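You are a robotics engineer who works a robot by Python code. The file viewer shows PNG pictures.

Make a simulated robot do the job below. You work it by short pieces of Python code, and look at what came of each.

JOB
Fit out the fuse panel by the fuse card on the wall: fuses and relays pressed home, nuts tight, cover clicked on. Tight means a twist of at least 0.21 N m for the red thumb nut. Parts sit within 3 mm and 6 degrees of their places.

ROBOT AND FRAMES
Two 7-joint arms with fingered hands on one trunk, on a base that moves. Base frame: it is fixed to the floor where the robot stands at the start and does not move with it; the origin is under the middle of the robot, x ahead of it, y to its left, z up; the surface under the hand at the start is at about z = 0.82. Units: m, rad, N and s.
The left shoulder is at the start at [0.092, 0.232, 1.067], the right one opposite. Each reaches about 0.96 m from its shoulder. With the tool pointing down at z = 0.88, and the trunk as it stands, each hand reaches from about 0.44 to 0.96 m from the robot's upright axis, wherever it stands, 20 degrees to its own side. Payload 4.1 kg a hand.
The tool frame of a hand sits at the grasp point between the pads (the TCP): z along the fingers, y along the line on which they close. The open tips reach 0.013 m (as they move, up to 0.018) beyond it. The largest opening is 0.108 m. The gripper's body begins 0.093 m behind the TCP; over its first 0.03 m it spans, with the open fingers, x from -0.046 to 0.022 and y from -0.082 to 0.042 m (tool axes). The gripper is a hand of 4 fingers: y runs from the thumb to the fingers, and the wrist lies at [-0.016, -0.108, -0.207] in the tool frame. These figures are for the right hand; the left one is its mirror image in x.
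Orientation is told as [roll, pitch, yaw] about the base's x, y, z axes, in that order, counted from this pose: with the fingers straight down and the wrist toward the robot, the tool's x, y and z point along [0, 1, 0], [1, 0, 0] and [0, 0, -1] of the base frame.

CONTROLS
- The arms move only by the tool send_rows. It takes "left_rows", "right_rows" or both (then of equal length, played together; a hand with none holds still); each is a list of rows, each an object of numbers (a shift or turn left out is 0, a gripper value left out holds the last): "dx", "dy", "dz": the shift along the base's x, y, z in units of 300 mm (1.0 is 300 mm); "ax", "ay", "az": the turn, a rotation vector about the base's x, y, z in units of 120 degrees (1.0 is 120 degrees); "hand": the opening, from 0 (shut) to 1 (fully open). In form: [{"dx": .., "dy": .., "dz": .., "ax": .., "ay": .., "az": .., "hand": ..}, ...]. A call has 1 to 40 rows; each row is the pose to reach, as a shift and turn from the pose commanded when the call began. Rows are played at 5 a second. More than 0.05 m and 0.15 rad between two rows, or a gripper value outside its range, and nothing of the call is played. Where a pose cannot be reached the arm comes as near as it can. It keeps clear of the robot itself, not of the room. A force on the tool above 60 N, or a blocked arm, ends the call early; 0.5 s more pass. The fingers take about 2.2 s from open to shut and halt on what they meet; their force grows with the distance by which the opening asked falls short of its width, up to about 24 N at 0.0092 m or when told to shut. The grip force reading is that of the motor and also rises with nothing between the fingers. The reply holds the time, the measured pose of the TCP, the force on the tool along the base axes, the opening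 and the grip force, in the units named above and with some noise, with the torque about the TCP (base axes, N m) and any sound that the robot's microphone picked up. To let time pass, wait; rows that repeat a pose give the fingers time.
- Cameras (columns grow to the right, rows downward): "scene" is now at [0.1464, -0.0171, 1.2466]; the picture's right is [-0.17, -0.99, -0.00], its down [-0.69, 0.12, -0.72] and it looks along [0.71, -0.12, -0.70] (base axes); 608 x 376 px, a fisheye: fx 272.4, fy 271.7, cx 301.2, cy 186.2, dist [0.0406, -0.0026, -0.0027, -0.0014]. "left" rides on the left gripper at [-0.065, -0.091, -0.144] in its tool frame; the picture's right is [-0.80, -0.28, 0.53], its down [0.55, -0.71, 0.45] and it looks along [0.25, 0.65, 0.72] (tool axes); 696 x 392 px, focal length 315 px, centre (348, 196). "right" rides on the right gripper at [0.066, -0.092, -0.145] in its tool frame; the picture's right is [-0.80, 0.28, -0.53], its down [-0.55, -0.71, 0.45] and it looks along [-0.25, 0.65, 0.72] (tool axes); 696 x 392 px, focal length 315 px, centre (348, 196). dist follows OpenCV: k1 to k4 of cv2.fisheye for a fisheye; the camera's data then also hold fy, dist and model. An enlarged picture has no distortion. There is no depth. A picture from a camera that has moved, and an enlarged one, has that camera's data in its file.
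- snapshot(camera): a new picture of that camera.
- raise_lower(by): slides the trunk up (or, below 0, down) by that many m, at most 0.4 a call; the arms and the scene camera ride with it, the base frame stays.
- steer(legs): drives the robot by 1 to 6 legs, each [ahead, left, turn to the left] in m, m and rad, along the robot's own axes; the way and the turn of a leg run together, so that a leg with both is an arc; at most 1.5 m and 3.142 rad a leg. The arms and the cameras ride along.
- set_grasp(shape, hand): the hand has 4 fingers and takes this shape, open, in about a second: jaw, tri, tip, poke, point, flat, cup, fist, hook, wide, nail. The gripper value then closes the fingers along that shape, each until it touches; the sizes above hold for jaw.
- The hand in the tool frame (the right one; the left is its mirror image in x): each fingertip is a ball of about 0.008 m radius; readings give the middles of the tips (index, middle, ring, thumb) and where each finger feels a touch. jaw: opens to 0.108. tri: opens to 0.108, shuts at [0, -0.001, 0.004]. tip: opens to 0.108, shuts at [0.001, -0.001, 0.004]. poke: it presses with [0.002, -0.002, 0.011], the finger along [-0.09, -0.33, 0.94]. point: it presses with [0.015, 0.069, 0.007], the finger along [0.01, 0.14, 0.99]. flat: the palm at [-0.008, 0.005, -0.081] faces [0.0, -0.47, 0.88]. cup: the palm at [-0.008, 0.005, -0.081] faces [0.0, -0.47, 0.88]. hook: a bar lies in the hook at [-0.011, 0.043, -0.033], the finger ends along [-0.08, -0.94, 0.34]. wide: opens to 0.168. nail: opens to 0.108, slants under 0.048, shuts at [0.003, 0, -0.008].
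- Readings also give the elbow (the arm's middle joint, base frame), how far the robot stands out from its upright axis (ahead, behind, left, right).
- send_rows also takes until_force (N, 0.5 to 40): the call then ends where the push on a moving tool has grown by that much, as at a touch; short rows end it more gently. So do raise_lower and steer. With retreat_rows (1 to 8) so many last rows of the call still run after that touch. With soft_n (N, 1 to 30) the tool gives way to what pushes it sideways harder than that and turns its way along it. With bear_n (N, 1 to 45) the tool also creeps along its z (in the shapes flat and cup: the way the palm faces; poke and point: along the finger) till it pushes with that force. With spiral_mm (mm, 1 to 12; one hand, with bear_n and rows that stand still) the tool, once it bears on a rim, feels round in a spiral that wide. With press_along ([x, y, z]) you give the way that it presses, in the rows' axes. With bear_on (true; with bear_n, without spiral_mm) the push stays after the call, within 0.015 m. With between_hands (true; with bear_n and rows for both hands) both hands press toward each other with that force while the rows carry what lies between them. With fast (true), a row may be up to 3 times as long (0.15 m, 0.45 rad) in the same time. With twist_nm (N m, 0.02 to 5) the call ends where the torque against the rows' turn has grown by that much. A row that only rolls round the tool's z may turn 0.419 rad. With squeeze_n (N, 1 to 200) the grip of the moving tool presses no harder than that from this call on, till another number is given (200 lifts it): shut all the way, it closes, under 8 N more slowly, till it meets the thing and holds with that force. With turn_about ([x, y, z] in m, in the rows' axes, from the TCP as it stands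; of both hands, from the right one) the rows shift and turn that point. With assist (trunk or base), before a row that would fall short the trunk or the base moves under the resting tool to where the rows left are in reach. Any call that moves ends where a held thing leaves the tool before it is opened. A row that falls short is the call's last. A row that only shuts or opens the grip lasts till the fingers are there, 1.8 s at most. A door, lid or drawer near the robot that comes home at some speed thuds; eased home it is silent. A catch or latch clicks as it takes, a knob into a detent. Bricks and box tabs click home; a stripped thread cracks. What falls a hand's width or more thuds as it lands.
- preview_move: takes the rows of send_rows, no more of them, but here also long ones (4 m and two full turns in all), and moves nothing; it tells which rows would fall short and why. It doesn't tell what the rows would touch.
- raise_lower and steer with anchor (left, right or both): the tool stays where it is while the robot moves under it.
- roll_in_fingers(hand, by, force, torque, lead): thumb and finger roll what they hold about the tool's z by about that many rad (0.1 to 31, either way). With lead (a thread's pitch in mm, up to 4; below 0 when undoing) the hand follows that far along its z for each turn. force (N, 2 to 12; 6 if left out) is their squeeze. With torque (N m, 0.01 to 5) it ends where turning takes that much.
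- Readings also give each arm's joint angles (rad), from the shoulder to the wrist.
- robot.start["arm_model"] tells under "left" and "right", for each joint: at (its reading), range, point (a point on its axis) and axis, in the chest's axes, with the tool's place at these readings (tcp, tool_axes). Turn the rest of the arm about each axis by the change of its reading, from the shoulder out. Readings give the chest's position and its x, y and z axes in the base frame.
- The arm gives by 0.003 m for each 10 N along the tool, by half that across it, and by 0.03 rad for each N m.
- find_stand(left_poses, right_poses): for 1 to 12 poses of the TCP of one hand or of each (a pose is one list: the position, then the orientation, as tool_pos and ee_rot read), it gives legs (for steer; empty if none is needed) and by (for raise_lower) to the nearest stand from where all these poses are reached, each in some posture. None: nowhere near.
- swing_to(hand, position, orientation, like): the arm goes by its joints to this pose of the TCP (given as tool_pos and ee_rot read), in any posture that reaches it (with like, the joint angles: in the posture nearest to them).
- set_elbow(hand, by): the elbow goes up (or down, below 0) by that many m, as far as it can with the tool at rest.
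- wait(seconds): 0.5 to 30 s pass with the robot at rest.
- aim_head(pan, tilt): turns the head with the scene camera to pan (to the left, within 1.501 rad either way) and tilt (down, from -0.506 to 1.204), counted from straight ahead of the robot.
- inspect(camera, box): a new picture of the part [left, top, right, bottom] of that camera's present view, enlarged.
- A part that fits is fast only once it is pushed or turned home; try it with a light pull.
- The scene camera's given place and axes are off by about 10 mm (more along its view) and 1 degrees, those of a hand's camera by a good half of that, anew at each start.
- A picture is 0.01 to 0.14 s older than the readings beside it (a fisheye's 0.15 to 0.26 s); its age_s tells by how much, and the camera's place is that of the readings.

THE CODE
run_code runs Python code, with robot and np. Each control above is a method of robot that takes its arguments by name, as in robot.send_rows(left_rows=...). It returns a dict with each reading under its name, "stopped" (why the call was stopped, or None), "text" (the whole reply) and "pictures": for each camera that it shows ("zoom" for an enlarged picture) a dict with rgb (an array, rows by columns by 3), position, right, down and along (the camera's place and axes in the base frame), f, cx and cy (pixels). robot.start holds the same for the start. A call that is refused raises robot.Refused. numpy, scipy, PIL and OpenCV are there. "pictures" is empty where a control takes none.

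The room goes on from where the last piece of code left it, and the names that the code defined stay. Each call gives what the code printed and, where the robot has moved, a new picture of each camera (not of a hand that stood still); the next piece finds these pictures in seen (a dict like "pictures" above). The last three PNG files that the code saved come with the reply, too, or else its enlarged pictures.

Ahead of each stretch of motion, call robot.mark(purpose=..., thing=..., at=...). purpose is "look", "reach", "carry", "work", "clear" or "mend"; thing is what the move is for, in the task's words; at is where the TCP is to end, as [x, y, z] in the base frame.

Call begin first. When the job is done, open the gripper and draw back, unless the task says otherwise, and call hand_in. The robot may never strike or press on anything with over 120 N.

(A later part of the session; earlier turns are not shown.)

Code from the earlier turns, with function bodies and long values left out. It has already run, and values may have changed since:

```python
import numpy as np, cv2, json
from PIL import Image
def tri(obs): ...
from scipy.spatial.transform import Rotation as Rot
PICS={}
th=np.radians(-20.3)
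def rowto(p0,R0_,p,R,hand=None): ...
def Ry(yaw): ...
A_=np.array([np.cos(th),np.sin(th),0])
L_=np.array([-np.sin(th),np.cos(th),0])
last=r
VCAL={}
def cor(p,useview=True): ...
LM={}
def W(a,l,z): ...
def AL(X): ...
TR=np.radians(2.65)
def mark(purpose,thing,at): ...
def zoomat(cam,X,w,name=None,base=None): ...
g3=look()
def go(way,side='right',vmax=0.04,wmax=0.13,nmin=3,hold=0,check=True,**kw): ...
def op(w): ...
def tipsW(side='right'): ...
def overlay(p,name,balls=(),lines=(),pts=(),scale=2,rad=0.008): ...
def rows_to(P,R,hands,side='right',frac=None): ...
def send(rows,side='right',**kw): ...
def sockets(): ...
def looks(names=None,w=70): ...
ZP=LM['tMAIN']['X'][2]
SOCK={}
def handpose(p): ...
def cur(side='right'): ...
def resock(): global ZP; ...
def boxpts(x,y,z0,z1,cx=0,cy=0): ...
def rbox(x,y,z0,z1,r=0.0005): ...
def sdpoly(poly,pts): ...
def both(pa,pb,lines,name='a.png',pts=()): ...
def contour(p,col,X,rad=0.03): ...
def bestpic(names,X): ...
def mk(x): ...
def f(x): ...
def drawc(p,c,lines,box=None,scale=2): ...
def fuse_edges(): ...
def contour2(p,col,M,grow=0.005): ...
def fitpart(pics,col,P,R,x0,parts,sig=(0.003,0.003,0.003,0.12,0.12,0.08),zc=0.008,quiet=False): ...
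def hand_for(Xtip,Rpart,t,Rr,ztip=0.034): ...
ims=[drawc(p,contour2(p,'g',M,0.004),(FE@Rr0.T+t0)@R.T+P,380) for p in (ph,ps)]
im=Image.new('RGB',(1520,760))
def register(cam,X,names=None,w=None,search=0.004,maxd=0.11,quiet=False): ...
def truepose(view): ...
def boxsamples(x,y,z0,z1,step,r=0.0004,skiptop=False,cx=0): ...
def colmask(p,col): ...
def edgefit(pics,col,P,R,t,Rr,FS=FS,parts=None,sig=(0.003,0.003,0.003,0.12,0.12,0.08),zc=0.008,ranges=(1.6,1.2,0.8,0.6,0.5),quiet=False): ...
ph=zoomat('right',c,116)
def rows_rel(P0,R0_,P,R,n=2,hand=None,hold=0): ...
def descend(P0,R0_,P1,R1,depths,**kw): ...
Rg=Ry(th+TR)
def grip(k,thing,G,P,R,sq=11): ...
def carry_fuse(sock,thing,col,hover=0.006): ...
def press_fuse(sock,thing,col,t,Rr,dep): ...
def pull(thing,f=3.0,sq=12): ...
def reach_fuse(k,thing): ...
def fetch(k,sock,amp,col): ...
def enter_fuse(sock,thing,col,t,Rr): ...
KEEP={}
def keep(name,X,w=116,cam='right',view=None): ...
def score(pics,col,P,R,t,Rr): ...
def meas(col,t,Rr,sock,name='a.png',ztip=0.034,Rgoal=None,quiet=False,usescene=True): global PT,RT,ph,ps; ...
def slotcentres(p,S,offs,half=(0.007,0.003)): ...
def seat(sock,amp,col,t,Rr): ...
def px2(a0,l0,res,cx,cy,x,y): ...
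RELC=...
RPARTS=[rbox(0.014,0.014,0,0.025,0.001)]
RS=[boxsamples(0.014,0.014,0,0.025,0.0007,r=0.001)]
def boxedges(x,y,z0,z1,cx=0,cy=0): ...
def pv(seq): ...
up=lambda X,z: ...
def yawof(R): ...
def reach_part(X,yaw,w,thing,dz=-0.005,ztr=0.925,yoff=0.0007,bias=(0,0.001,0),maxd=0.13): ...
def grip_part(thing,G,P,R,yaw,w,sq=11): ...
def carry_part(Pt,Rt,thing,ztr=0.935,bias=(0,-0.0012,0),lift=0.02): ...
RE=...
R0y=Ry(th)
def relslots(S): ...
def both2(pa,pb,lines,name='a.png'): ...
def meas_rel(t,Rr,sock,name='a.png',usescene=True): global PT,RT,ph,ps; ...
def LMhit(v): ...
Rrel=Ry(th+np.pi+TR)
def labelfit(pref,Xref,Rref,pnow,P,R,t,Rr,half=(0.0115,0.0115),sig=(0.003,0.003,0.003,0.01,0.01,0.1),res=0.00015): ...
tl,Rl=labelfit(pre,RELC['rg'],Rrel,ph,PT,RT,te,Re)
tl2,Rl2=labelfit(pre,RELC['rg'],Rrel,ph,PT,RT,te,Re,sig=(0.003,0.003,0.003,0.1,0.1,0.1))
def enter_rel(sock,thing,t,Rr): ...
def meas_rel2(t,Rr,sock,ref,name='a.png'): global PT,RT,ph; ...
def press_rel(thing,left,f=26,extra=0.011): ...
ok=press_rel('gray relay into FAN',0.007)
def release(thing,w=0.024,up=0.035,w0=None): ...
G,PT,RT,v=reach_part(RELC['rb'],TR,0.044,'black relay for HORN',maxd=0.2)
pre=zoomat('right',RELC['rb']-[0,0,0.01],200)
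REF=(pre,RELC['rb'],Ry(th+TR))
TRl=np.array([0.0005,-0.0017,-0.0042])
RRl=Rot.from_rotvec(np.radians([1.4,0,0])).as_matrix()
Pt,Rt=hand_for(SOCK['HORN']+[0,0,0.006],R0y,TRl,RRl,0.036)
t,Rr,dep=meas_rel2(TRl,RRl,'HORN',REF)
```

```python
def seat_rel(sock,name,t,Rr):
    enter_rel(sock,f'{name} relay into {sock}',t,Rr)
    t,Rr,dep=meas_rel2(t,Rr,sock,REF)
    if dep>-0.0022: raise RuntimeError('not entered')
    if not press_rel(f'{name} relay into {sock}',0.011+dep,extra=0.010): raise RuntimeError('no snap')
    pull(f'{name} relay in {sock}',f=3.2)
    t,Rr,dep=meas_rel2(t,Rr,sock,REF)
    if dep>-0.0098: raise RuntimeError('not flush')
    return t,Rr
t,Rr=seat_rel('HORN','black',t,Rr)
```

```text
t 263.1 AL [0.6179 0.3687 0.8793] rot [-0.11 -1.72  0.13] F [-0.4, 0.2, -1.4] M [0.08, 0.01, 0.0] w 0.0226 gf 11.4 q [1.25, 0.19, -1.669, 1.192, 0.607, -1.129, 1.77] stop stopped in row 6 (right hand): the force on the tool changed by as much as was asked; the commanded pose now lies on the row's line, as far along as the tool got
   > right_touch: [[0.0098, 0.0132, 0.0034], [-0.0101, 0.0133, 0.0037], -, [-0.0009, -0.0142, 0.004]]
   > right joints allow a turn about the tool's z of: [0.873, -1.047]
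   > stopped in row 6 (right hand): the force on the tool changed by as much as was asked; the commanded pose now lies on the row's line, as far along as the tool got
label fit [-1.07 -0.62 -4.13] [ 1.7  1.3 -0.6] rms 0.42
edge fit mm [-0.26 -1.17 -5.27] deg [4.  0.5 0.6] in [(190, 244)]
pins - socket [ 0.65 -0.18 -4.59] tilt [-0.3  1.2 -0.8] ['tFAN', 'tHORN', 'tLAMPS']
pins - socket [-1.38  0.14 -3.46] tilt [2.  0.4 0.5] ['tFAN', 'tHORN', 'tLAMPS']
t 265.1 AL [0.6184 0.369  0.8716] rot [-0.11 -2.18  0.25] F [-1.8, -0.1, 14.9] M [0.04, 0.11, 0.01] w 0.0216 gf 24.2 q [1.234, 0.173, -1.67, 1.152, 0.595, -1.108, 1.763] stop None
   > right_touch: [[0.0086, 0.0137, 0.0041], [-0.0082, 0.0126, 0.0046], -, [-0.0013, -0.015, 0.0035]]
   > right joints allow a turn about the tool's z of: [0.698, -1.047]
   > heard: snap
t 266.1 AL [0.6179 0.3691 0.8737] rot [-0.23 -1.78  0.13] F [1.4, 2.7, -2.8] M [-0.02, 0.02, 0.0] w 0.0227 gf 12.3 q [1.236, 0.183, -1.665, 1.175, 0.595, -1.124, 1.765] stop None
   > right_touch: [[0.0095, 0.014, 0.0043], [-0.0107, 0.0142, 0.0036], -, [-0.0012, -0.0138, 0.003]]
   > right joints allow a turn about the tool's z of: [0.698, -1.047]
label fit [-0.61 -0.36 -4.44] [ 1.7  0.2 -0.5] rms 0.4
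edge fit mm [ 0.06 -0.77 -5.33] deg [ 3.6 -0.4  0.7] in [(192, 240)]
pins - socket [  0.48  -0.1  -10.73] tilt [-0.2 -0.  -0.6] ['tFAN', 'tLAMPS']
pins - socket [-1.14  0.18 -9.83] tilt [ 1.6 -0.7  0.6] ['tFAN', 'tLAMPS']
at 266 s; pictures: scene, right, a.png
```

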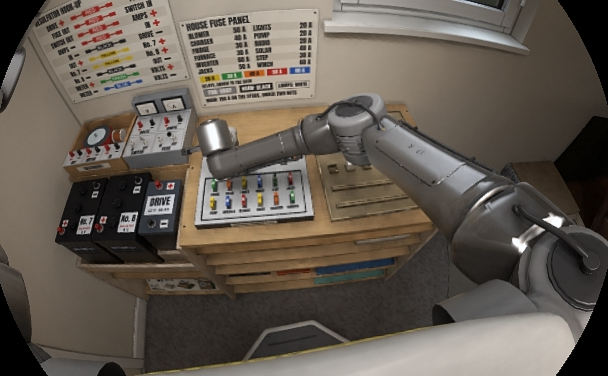

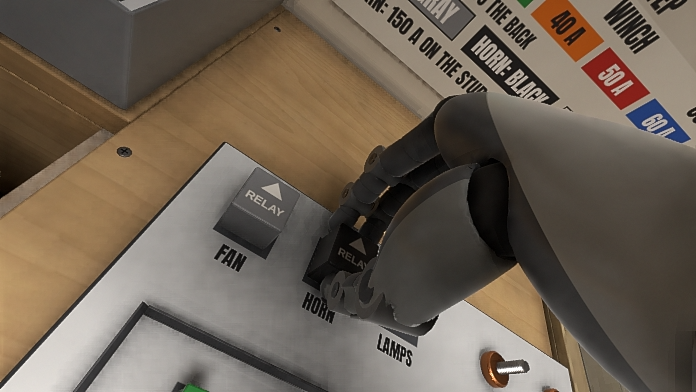

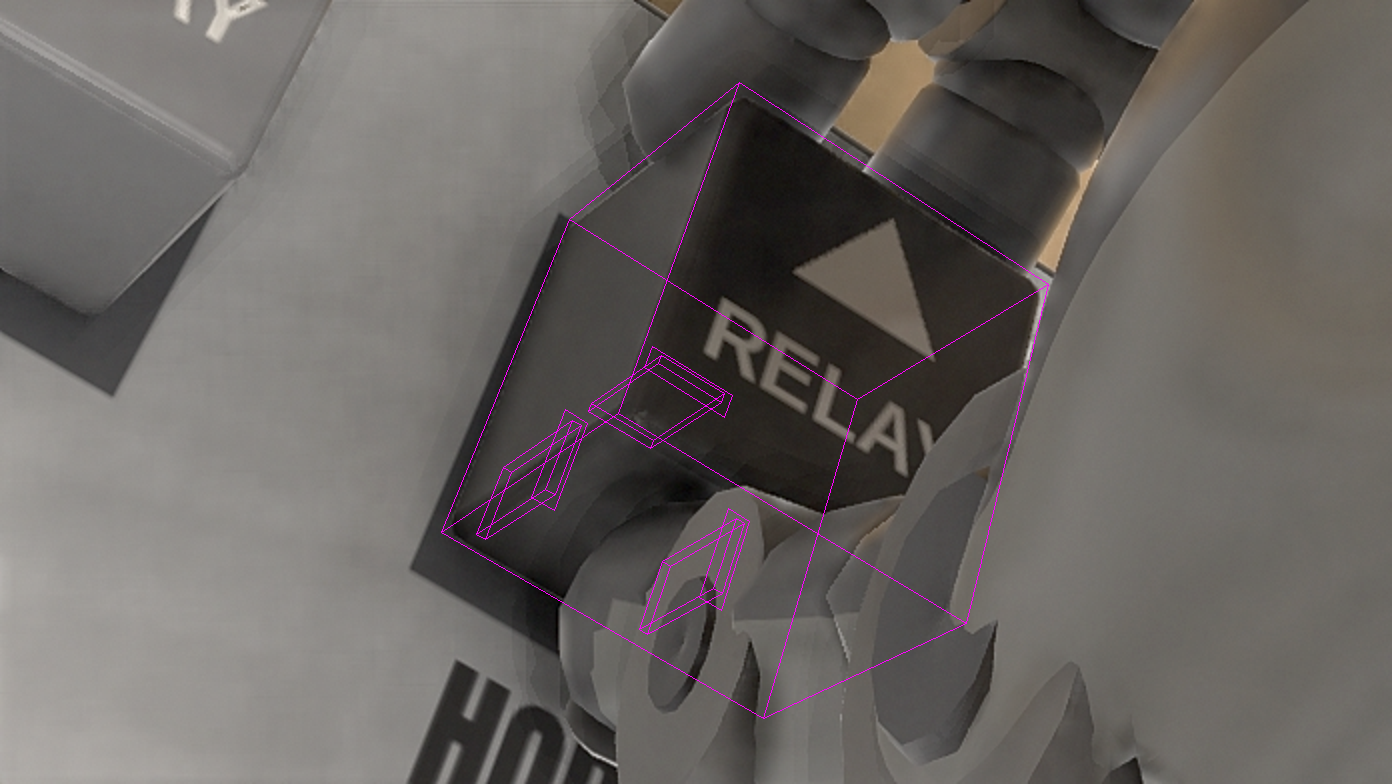

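```python
keep('stud1_c',W(0.612,0.227,0.87))
release('black relay in HORN',w=0.042)
G,PT,RT,v=reach_part(RELC['rw'],np.pi/2+TR,0.044,'white relay for LAMPS',maxd=0.2,bias=(0,0.0005,0))
pre=zoomat('right',RELC['rw']-[0,0,0.01],200);pre['view']=v;REF=(pre,RELC['rw'],Ry(th+np.pi/2+TR))
overlay(pre,'b.png',lines=boxedges(0.014,0.014,0,0.025)@Rg.T+RELC['rw'])
keep('main_b',LM['m150']['X'],w=300,view=v)
if np.abs(G-PT).max()>0.005: raise RuntimeError('off')
grip_part('white relay for LAMPS',G,PT,RT,np.pi/2+TR,0.036);LM['rw']['gone']=True
TRl=np.array([0.0,-0.0012,-0.0042]);RRl=Rot.from_rotvec(np.radians([1.6,0,0])).as_matrix()
Pt,Rt=hand_for(SOCK['LAMPS']+[0,0,0.006],R0y,TRl,RRl,0.036)
carry_part(Pt,Rt,'white relay to LAMPS',ztr=0.94,bias=(-0.001,-0.0005,0))
t,Rr,dep=meas_rel2(TRl,RRl,'LAMPS',REF)
```

```text
t 267.6 AL [0.6161 0.3678 0.909 ] rot [-0.17 -1.89  0.13] F [-0.4, 0.1, 0.3] M [0.04, -0.01, -0.05] w 0.0411 gf 0.1 q [1.288, 0.229, -1.642, 1.271, 0.632, -1.18, 1.766] stop None
   > right joints allow a turn about the tool's z of: [0.873, -1.047]
t 272.4 AL [ 0.5674 -0.0156  0.8581] rot [-0.11  0.   92.95] F [0.2, 0.1, -0.4] M [0.03, -0.03, -0.02] w 0.0428 gf 0.0 q [1.361, 0.908, -2.358, 1.241, 0.222, 0.681, 0.867] stop None
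   > right joints allow a turn about the tool's z of: [3.665, -6.283]
right108 0 marks [0. 0. 0. 0. 0. 0.] rms mm None
grasp error tool mm [-2.28 -2.3  -1.27]
t 273.9 AL [ 0.5697 -0.0169  0.8589] rot [-0.11  0.   92.84] F [-0.1, 0.4, -0.7] M [0.0, 0.03, 0.04] w 0.0255 gf 10.8 q [1.354, 0.915, -2.337, 1.227, 0.19, 0.691, 0.89] stop None
   > right_touch: [[0.0087, 0.0139, 0.004], [-0.0096, 0.0135, 0.0044], -, [-0.0008, -0.0151, 0.0033]]
   > right joints allow a turn about the tool's z of: [3.665, -6.283]
[[0.0087, 0.0191, 0.0041], [-0.0088, 0.0186, 0.0039], [-0.0268, -0.0078, -0.0622], [-0.0006, -0.0219, 0.003]]
t 279.5 AL [0.6174 0.3106 0.8911] rot [ 0.4  -1.09 -0.21] F [-0.4, 0.4, -0.8] M [0.03, 0.04, 0.02] w 0.0241 gf 10.7 q [1.491, 0.323, -2.047, 1.415, 0.752, -0.937, 2.082] stop None
   > right_touch: [[0.0081, 0.013, 0.004], [-0.0094, 0.0134, 0.0039], -, [-0.0006, -0.0156, 0.0039]]
   > right joints allow a turn about the tool's z of: [1.222, -1.92]
label fit [-0.15 -2.28 -5.43] [0.4 0.6 1.2] rms 0.27
edge fit mm [ 1.52 -3.45 -8.  ] deg [-0.8  1.9  0.8] in [(196, 260)]
pins - socket [-0.92 -1.45  8.03] tilt [-0.8  0.9  1.4] ['tFAN', 'tHORN', 'tLAMPS']
pins - socket [-1.37  1.02 10.63] tilt [-2.   2.2  1.1] ['tFAN', 'tHORN', 'tLAMPS']
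at 280 s; pictures: scene, right, b.png, a.png
```

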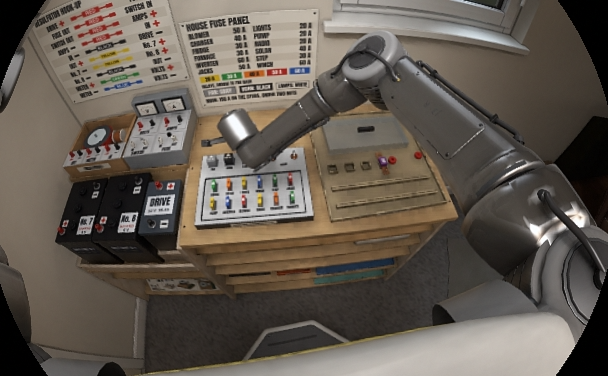

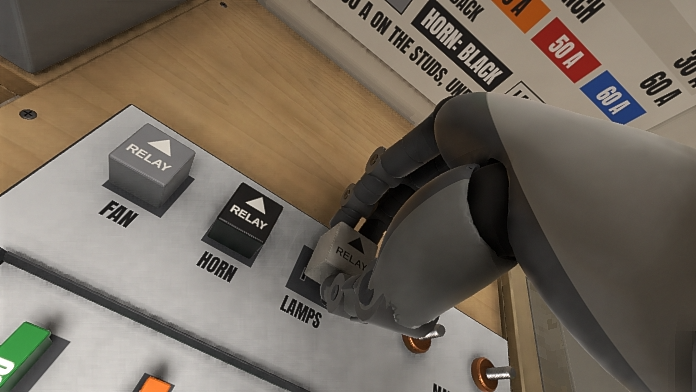

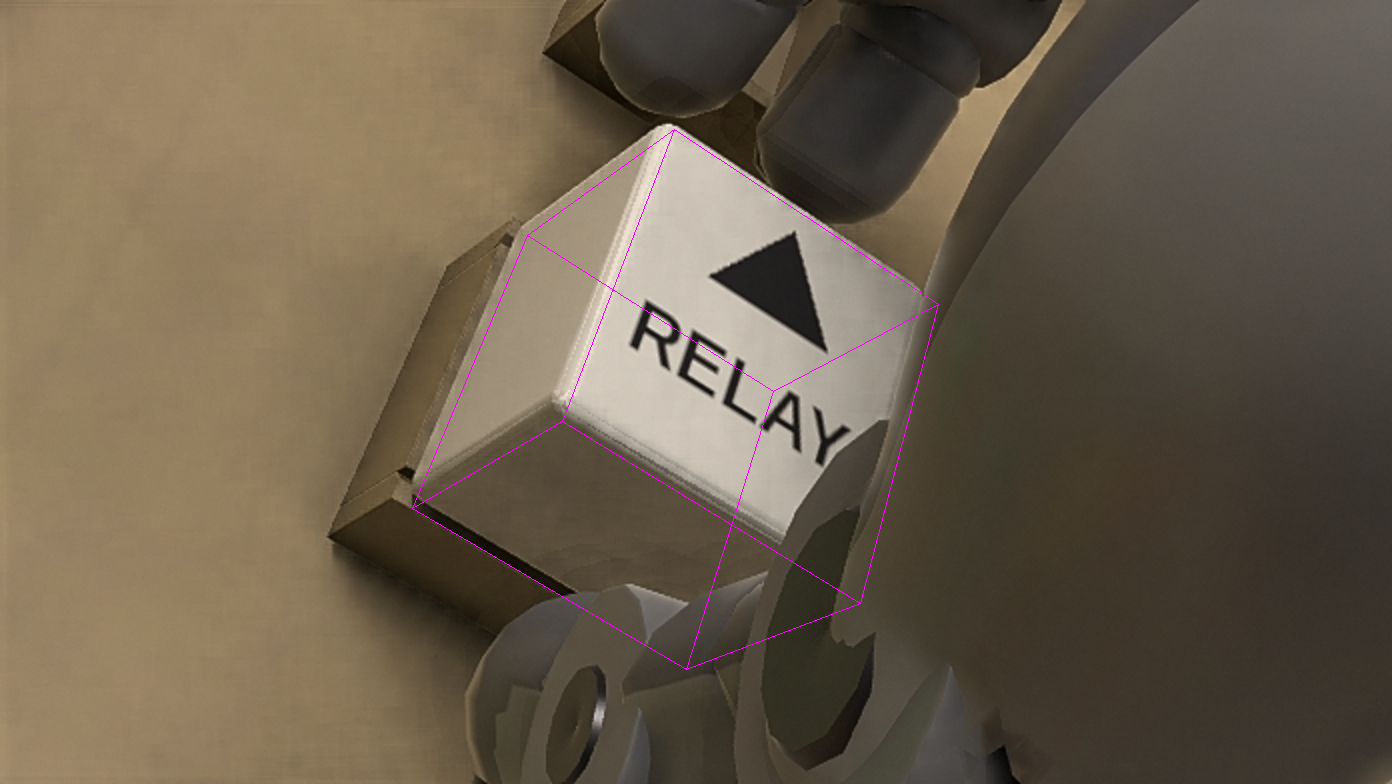

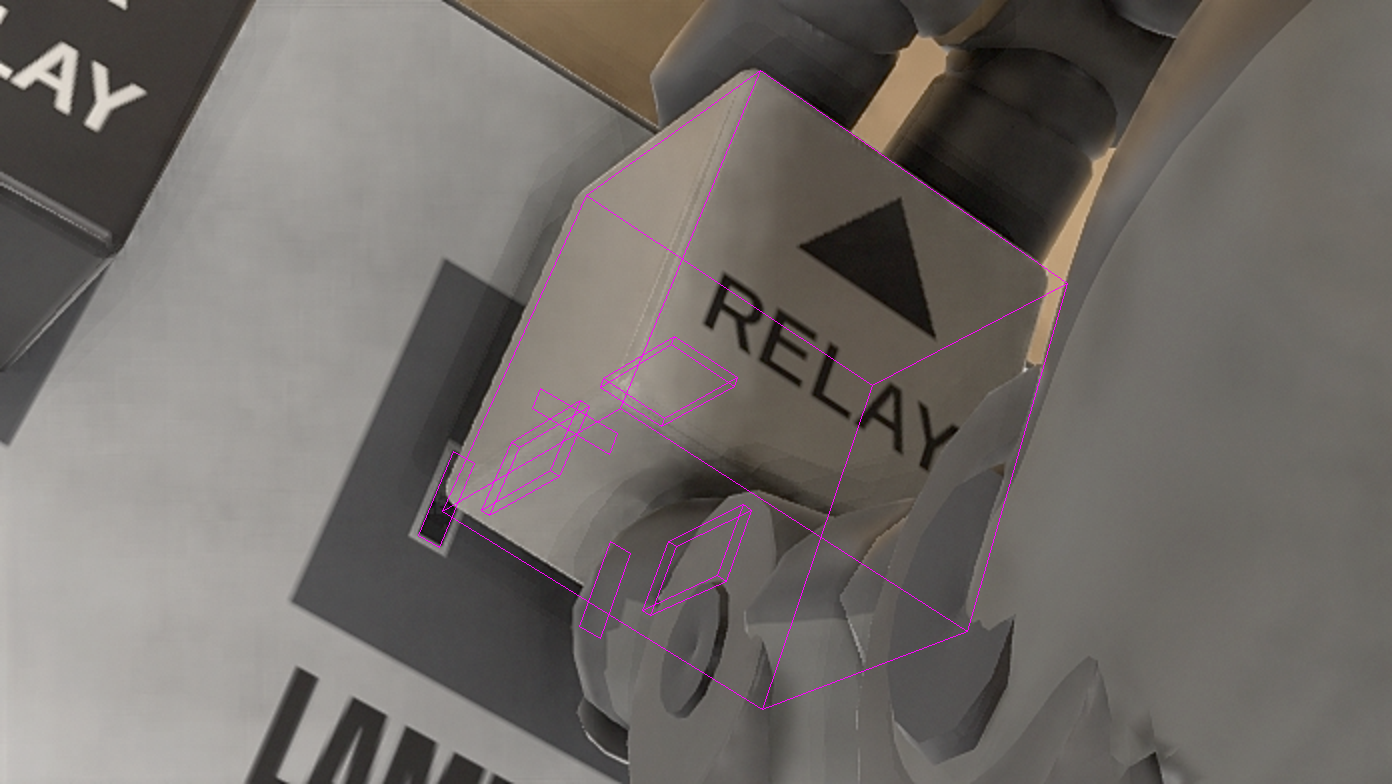

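```python
Rw=Ry(th+np.pi/2+TR)
for n in (bestpic(g3,RELC['rw']),'r4','s3'):
    tl,Rl=labelfit(PICS[n],RELC['rw'],Rw,ph,PT,RT,t,Rr,sig=(0.003,0.003,0.003,0.1,0.1,0.1))
    print(n,np.round(AL(PT+RT@(tl+Rl@[0,0,0.036])-SOCK['LAMPS'])*1000,2))
# register the pre-grip picture on the relay's print
Pp,Rp_=handpose(pre);pre['view']='preW';VCAL['preW']=np.zeros(6)
tp,Rpp=labelfit(PICS[bestpic(g3,RELC['rw'])],RELC['rw'],Rw,pre,Pp,Rp_,Rp_.T@(RELC['rw']-Pp),Rp_.T@Rw,sig=(0.002,0.002,0.0007,0.004,0.004,0.004))
VCAL['preW'][3:]=RELC['rw']-(Pp+Rp_@tp);print(VCAL['preW'])
REF=(pre,RELC['rw'],Rw)
t,Rr,dep=meas_rel2(TRl,RRl,'LAMPS',REF)
```

```text
label fit [ 1.75 -1.21 -6.2 ] [0.5 0.7 1.1] rms 0.22
right3_8 [0.04 0.52 8.83]
label fit [ 1.41 -1.64 -6.17] [0.4 0.7 1.1] rms 0.21
r4 [-0.29  0.13  8.79]
label fit [ 2.1  -1.33 -6.39] [0.6 0.6 1.2] rms 0.3
s3 [-0.13  0.81  9.02]
label fit [-0.56 -1.64 -6.6 ] [0.  0.2 0.2] rms 0.21
[ 0.      0.      0.      0.0012 -0.0018 -0.0003]
label fit [ 1.55 -0.9  -5.75] [0.4 0.6 1.2] rms 0.24
edge fit mm [ 1.22 -1.72 -6.36] deg [2.1 1.4 1.2] in [(190, 264)]
pins - socket [0.44 0.21 8.38] tilt [-0.7  0.9  1.5] ['tFAN', 'tHORN', 'tLAMPS']
pins - socket [-1.46  0.4   8.99] tilt [1.  1.7 1.4] ['tFAN', 'tHORN', 'tLAMPS']
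at 280 s; pictures: a.png
```

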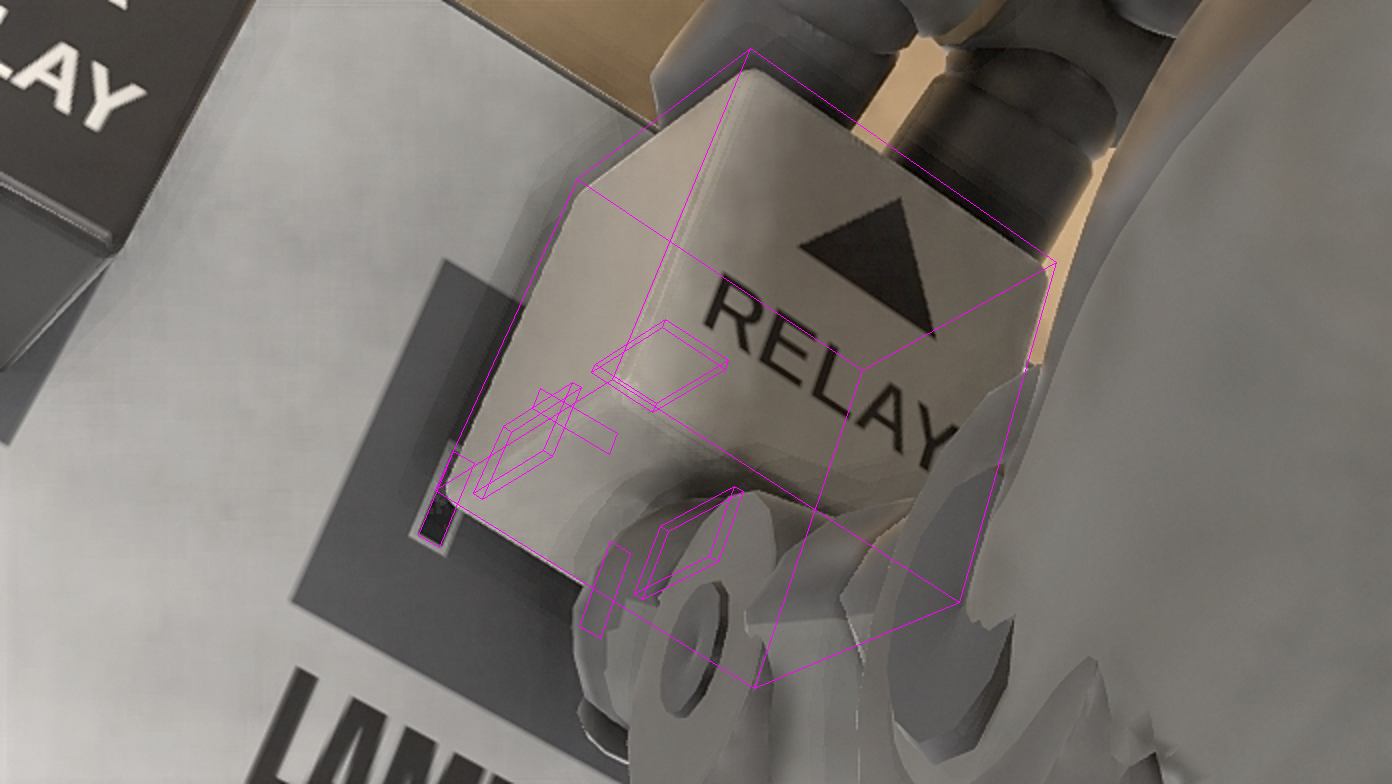

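```python
keep('stud2_c',W(0.612,0.16,0.87))
t,Rr=seat_rel('LAMPS','white',t,Rr)
keep('stud_d',W(0.612,0.19,0.865),w=200)
ims=[Image.fromarray(KEEP[k]['rgb']) for k in('stud1_a','stud2_a','stud1_b','stud2_c','stud1_c','stud_d')]
im=Image.new('RGB',(1392,1176))
for i,k in enumerate(ims): im.paste(k,(696*(i%2),392*(i//2)))
im.save('b.png')
ims=[Image.fromarray(KEEP[k]['rgb']) for k in('main_a','nut1_a')]
im=Image.new('RGB',(1392,392))
for i,k in enumerate(ims): im.paste(k,(696*(i%2),392*(i//2)))
im.save('c.png')
```

```text
t 281.3 AL [0.6185 0.3114 0.8788] rot [-1.15 -0.74  1.11] F [-0.3, 0.9, -1.6] M [0.02, 0.02, 0.03] w 0.0233 gf 10.7 q [1.473, 0.304, -2.056, 1.379, 0.756, -0.925, 2.044] stop stopped in row 6 (right hand): the force on the tool changed by as much as was asked; the commanded pose now lies on the row's line, as far along as the tool got
   > right_touch: [[0.01, 0.0142, 0.0039], [-0.009, 0.0132, 0.0034], -, [-0.0016, -0.0151, 0.0037]]
   > right joints allow a turn about the tool's z of: [1.047, -1.745]
   > stopped in row 6 (right hand): the force on the tool changed by as much as was asked; the commanded pose now lies on the row's line, as far along as the tool got
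label fit [ 1.7  -0.76 -5.83] [1.  1.8 0.6] rms 0.23
edge fit mm [ 1.42 -1.55 -6.1 ] deg [1.8 2.  0.7] in [(211, 257)]
pins - socket [ 0.37  0.5  -3.55] tilt [ 0.1  0.7 -0.4] ['tFAN', 'tHORN']
pins - socket [-0.98  0.32 -3.28] tilt [ 1.   0.9 -0.3] ['tFAN', 'tHORN']
t 283.2 AL [0.6191 0.3101 0.8703] rot [-0.92 -1.03  1.11] F [-3.0, 1.9, 15.5] M [-0.01, 0.02, -0.02] w 0.022 gf 24.0 q [1.45, 0.29, -2.054, 1.342, 0.747, -0.915, 2.035] stop None
   > right_touch: [[0.0102, 0.0128, 0.0041], [-0.0094, 0.0135, 0.0039], -, [-0.0013, -0.0147, 0.0028]]
   > right joints allow a turn about the tool's z of: [1.047, -1.745]
   > heard: snap
t 284.3 AL [0.6182 0.3124 0.8726] rot [-1.03 -0.86  1.16] F [0.6, -0.6, -2.1] M [0.01, 0.0, -0.01] w 0.0219 gf 12.1 q [1.456, 0.295, -2.049, 1.36, 0.747, -0.927, 2.037] stop None
   > right_touch: [[0.0081, 0.0129, 0.0049], [-0.0089, 0.0132, 0.004], -, [-0.0009, -0.0145, 0.0027]]
   > right joints allow a turn about the tool's z of: [1.047, -1.745]
label fit [ 1.73 -1.15 -5.72] [0.9 1.1 0.7] rms 0.23
edge fit mm [ 1.17 -1.61 -5.76] deg [2.5 1.8 0.7] in [(194, 256)]
pins - socket [ 0.19  0.35 -9.48] tilt [ 0.1  0.1 -0.3] ['tFAN', 'tHORN']
pins - socket [-1.23  0.18 -9.41] tilt [ 1.6  0.8 -0.3] ['tFAN', 'tHORN']
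Traceback (most recent call last):
  File "code69", line 3, in <module>
    t,Rr=seat_rel('LAMPS','white',t,Rr)
         ~~~~~~~~^^^^^^^^^^^^^^^^^^^^^^
  File "code66", line 9, in seat_rel
    if dep>-0.0098: raise RuntimeError('not flush')
                    ^^^^^^^^^^^^^^^^^^^^^^^^^^^^^^^
RuntimeError: not flush
at 284 s; pictures: scene, right, a.png
```

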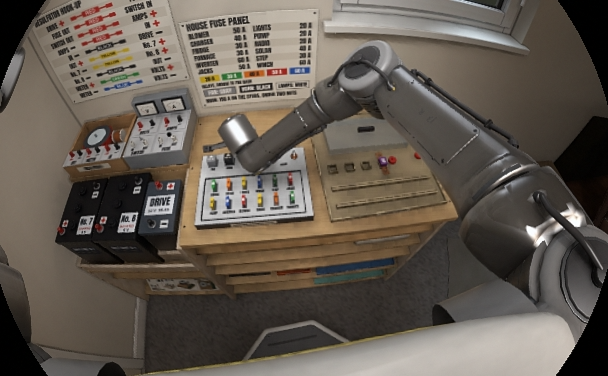

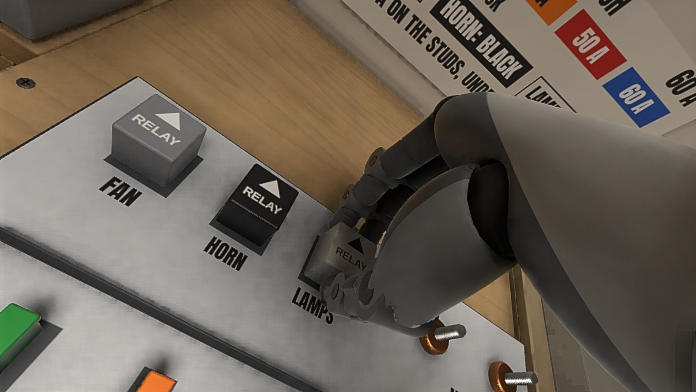

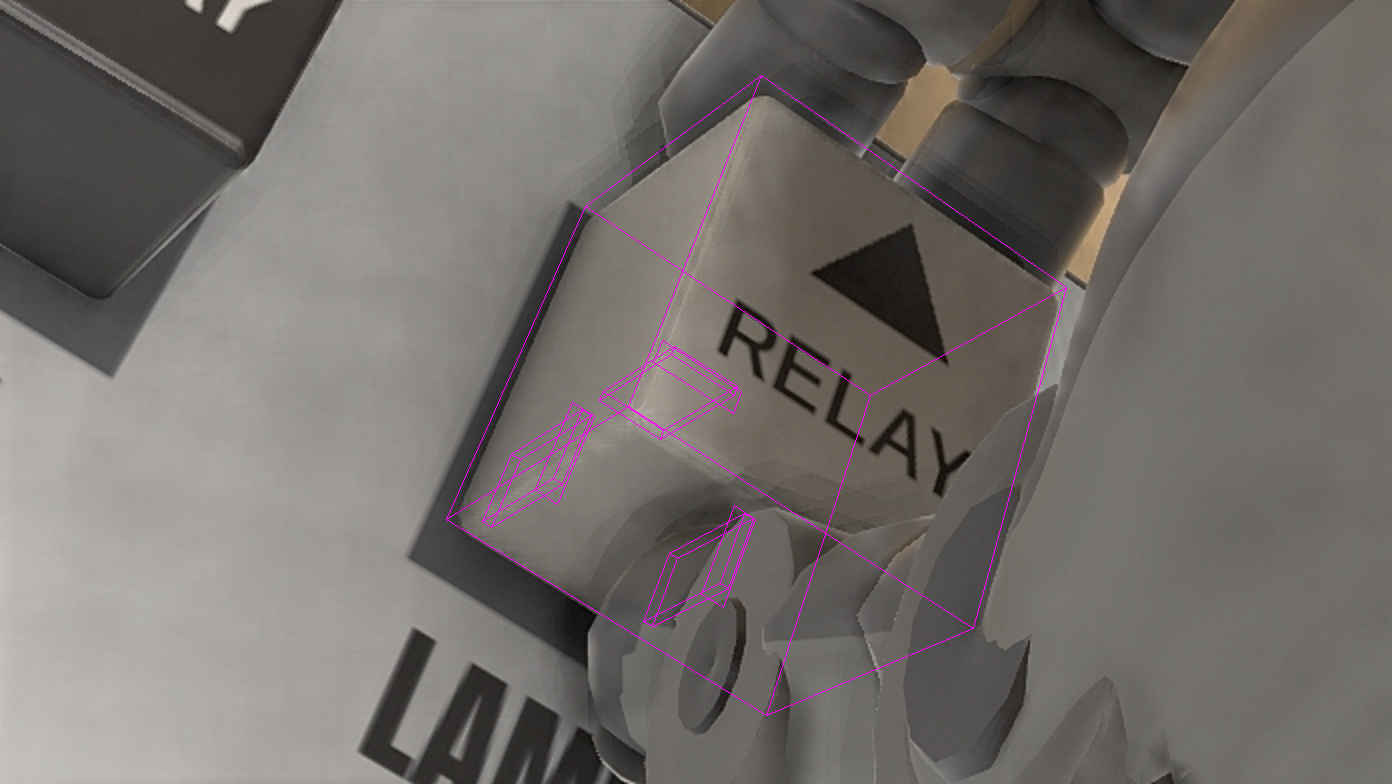

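```python
vh=register('right',SOCK['LAMPS'],names=['tFAN','tHORN','tMAIN','tFRIDGE'],search=0.003)
for k in('FAN','HORN','LAMPS'):
    p=zoomat('right',SOCK[k]+[0,0,0.012],150);p['view']=vh
    top_=SOCK[k]+[0,0,0.025]
    t_,R_=edgefit([p],None,top_,R0y,np.zeros(3),np.eye(3),FS=RS,parts=RPARTS,sig=(0.00003,0.00003,0.002,0.0005,0.0005,0.0005),ranges=(1.2,0.8,0.6))
    print(k,'height above flush mm',round(-t_[2]*1000,2))
overlay(p,'a.png',lines=boxedges(0.014,0.014,0,0.025)@R0y.T+top_)
keep('stud_d',W(0.612,0.19,0.865),w=200,view=vh)
ims=[Image.fromarray(KEEP[k]['rgb']) for k in('stud1_a','stud2_a','stud1_b','stud2_c','stud1_c','stud_d')]
im=Image.new('RGB',(1392,1176))
for i,k in enumerate(ims): im.paste(k,(696*(i%2),392*(i//2)))
im.save('b.png')
ims=[Image.fromarray(KEEP[k]['rgb']) for k in('main_a','nut1_a')]
im=Image.new('RGB',(1392,392))
for i,k in enumerate(ims): im.paste(k,(696*(i%2),392*(i//2)))
im.save('c.png')
```

```text
right113 2 marks [-0.3  1.4 -0.1 -0.2 -0.  -0.8] rms mm 0.15
edge fit mm [-0.   -0.   -0.98] deg [ 0. -0. -0.] in [(178, 290)]
FAN height above flush mm 0.98
edge fit mm [-0.04 -0.02 -0.91] deg [ 0. -0. -0.] in [(82, 179)]
HORN height above flush mm 0.91
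edge fit mm [-0.05 -0.03 -1.07] deg [ 0. -0.  0.] in [(145, 257)]
LAMPS height above flush mm 1.07
at 284 s; pictures: a.png, b.png, c.png
```

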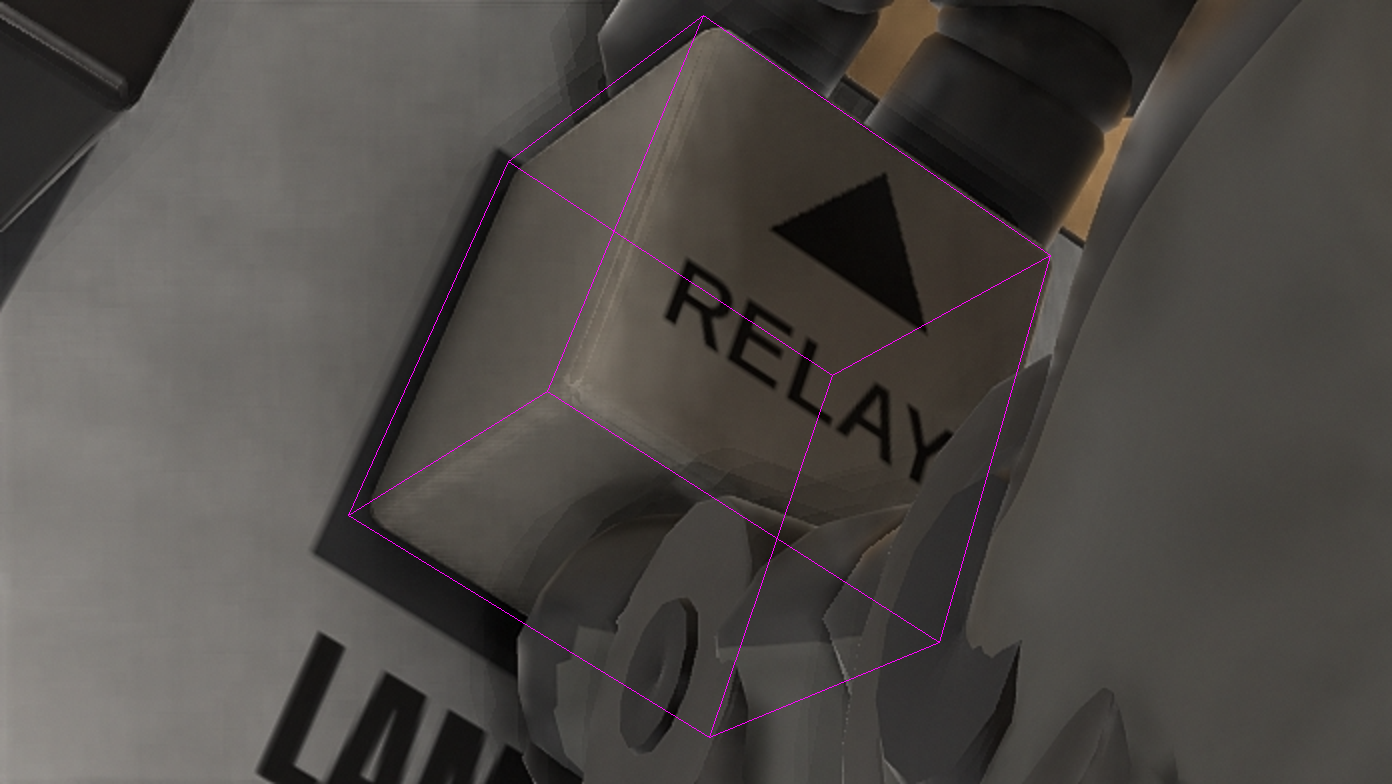

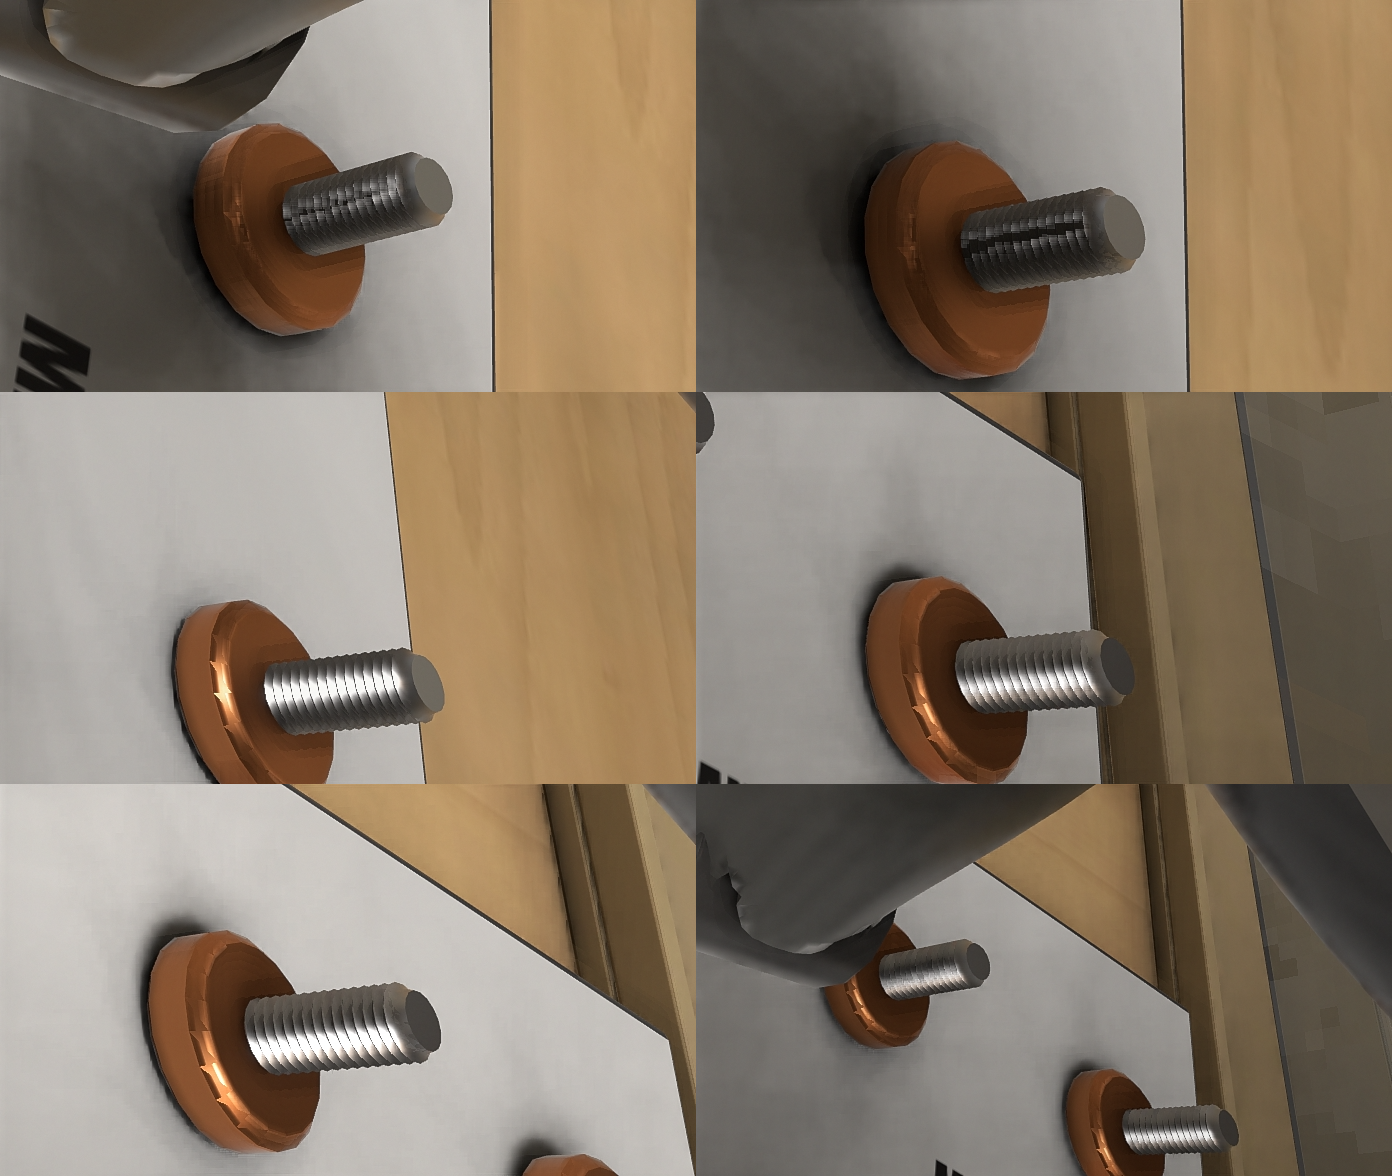

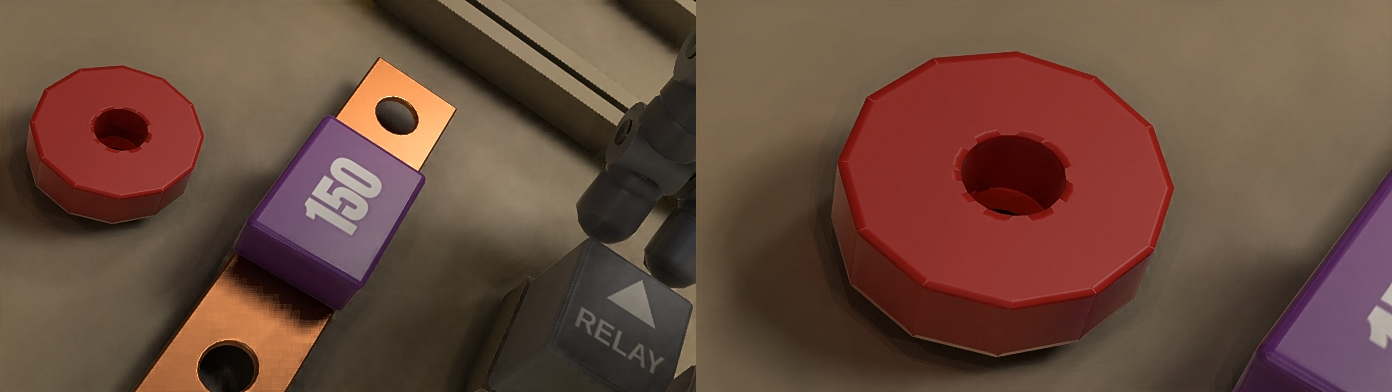

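```python
K=lambda n: cor(KEEP[n]) if n in KEEP else cor(PICS[n])
def T3(*o):
    X,e=tri([(K(n),u,v) for n,u,v in o]);print(AL(X),e);return X
ST1=T3(('stud1_a',430,184),('stud1_b',427,291),('stud1_c',423,234),('stud_d',281,179),('s2',296,61))
ST2=T3(('stud2_a',426,226),('stud2_c',420,274),('stud_d',532,344),('s2',443,79))
HB=T3(('main_a',228,367),('s3',524,130),('zr1',296,244))
HF=T3(('main_a',397,115),('s3',551,260),('zr1',226,305))
N1=T3(('nut1_a',318,174),('s4',159,160),('zr1',303,298),('S2tray',351,289))
N2=T3(('s4',385,169),('zr1',400,379),('S2tray',466,266),('r3',262,380))
print(AL(LM['m150']['X']),np.linalg.norm(HB-HF),np.linalg.norm(ST1-ST2),np.degrees(np.arctan2(AL(HB-HF)[1],AL(HB-HF)[0])))
def circ(X,r,n=36): 
    t=np.linspace(0,2*np.pi,n+1);return X+r*(np.cos(t)[:,None]*A_+np.sin(t)[:,None]*L_)
L=[circ(ST1,0.003),circ(up(ST1,ZP+0.006),0.004),circ(up(ST1,ZP+0.006),0.011),circ(up(ST1,ZP),0.011)]
overlay(KEEP['stud1_c'],'a.png',lines=L)
overlay(KEEP['nut1_a'],'b.png',lines=[circ(N1,0.004),circ(N1,0.014),circ(N1-[0,0,0.01],0.014)])
MC=(HB+HF)/2;Rm=Ry(th+TR)
ME=np.concatenate([boxedges(0.011,0.016,-0.016,0),boxedges(0.011,0.046,0,0.002)])
overlay(KEEP['main_a'],'c.png',lines=list(ME@Rm.T+MC)+[circ(HB,0.005),circ(HF,0.005)])
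```

```text
[0.6127 0.2277 0.88  ] [array([2.7, 1.2]), array([-1.3, -0.6]), array([1.8, 5.7]), array([-1.9, -2.3]), array([ 0.1, -0.2])]
[0.6129 0.1596 0.8799] [array([-0. ,  0.5]), array([4. , 3.4]), array([-2.7, -1.9]), array([-0.1, -0.2])]
[ 0.6083 -0.1287  0.8357] [array([1.9, 0.4]), array([0.4, 0.5]), array([ 0.4, -0.1])]
[ 0.5406 -0.1317  0.8356] [array([1.2, 1.9]), array([ 1. , -0.2]), array([-0.1,  0.4])]
[ 0.5833 -0.1686  0.8409] [array([13. ,  4.1]), array([-1.1,  0.2]), array([1.5, 0.8]), array([ 0.2, -0.1])]
[ 0.5984 -0.2749  0.8409] [array([-1.8, -0.1]), array([0.1, 0.7]), array([ 1. , -0.1]), array([-0.1, -0.8])]
[ 0.5752 -0.1301  0.8499] 0.06782925504302406 0.06814361055862266 2.492446384776671
at 284 s; pictures: a.png, b.png, c.png
```

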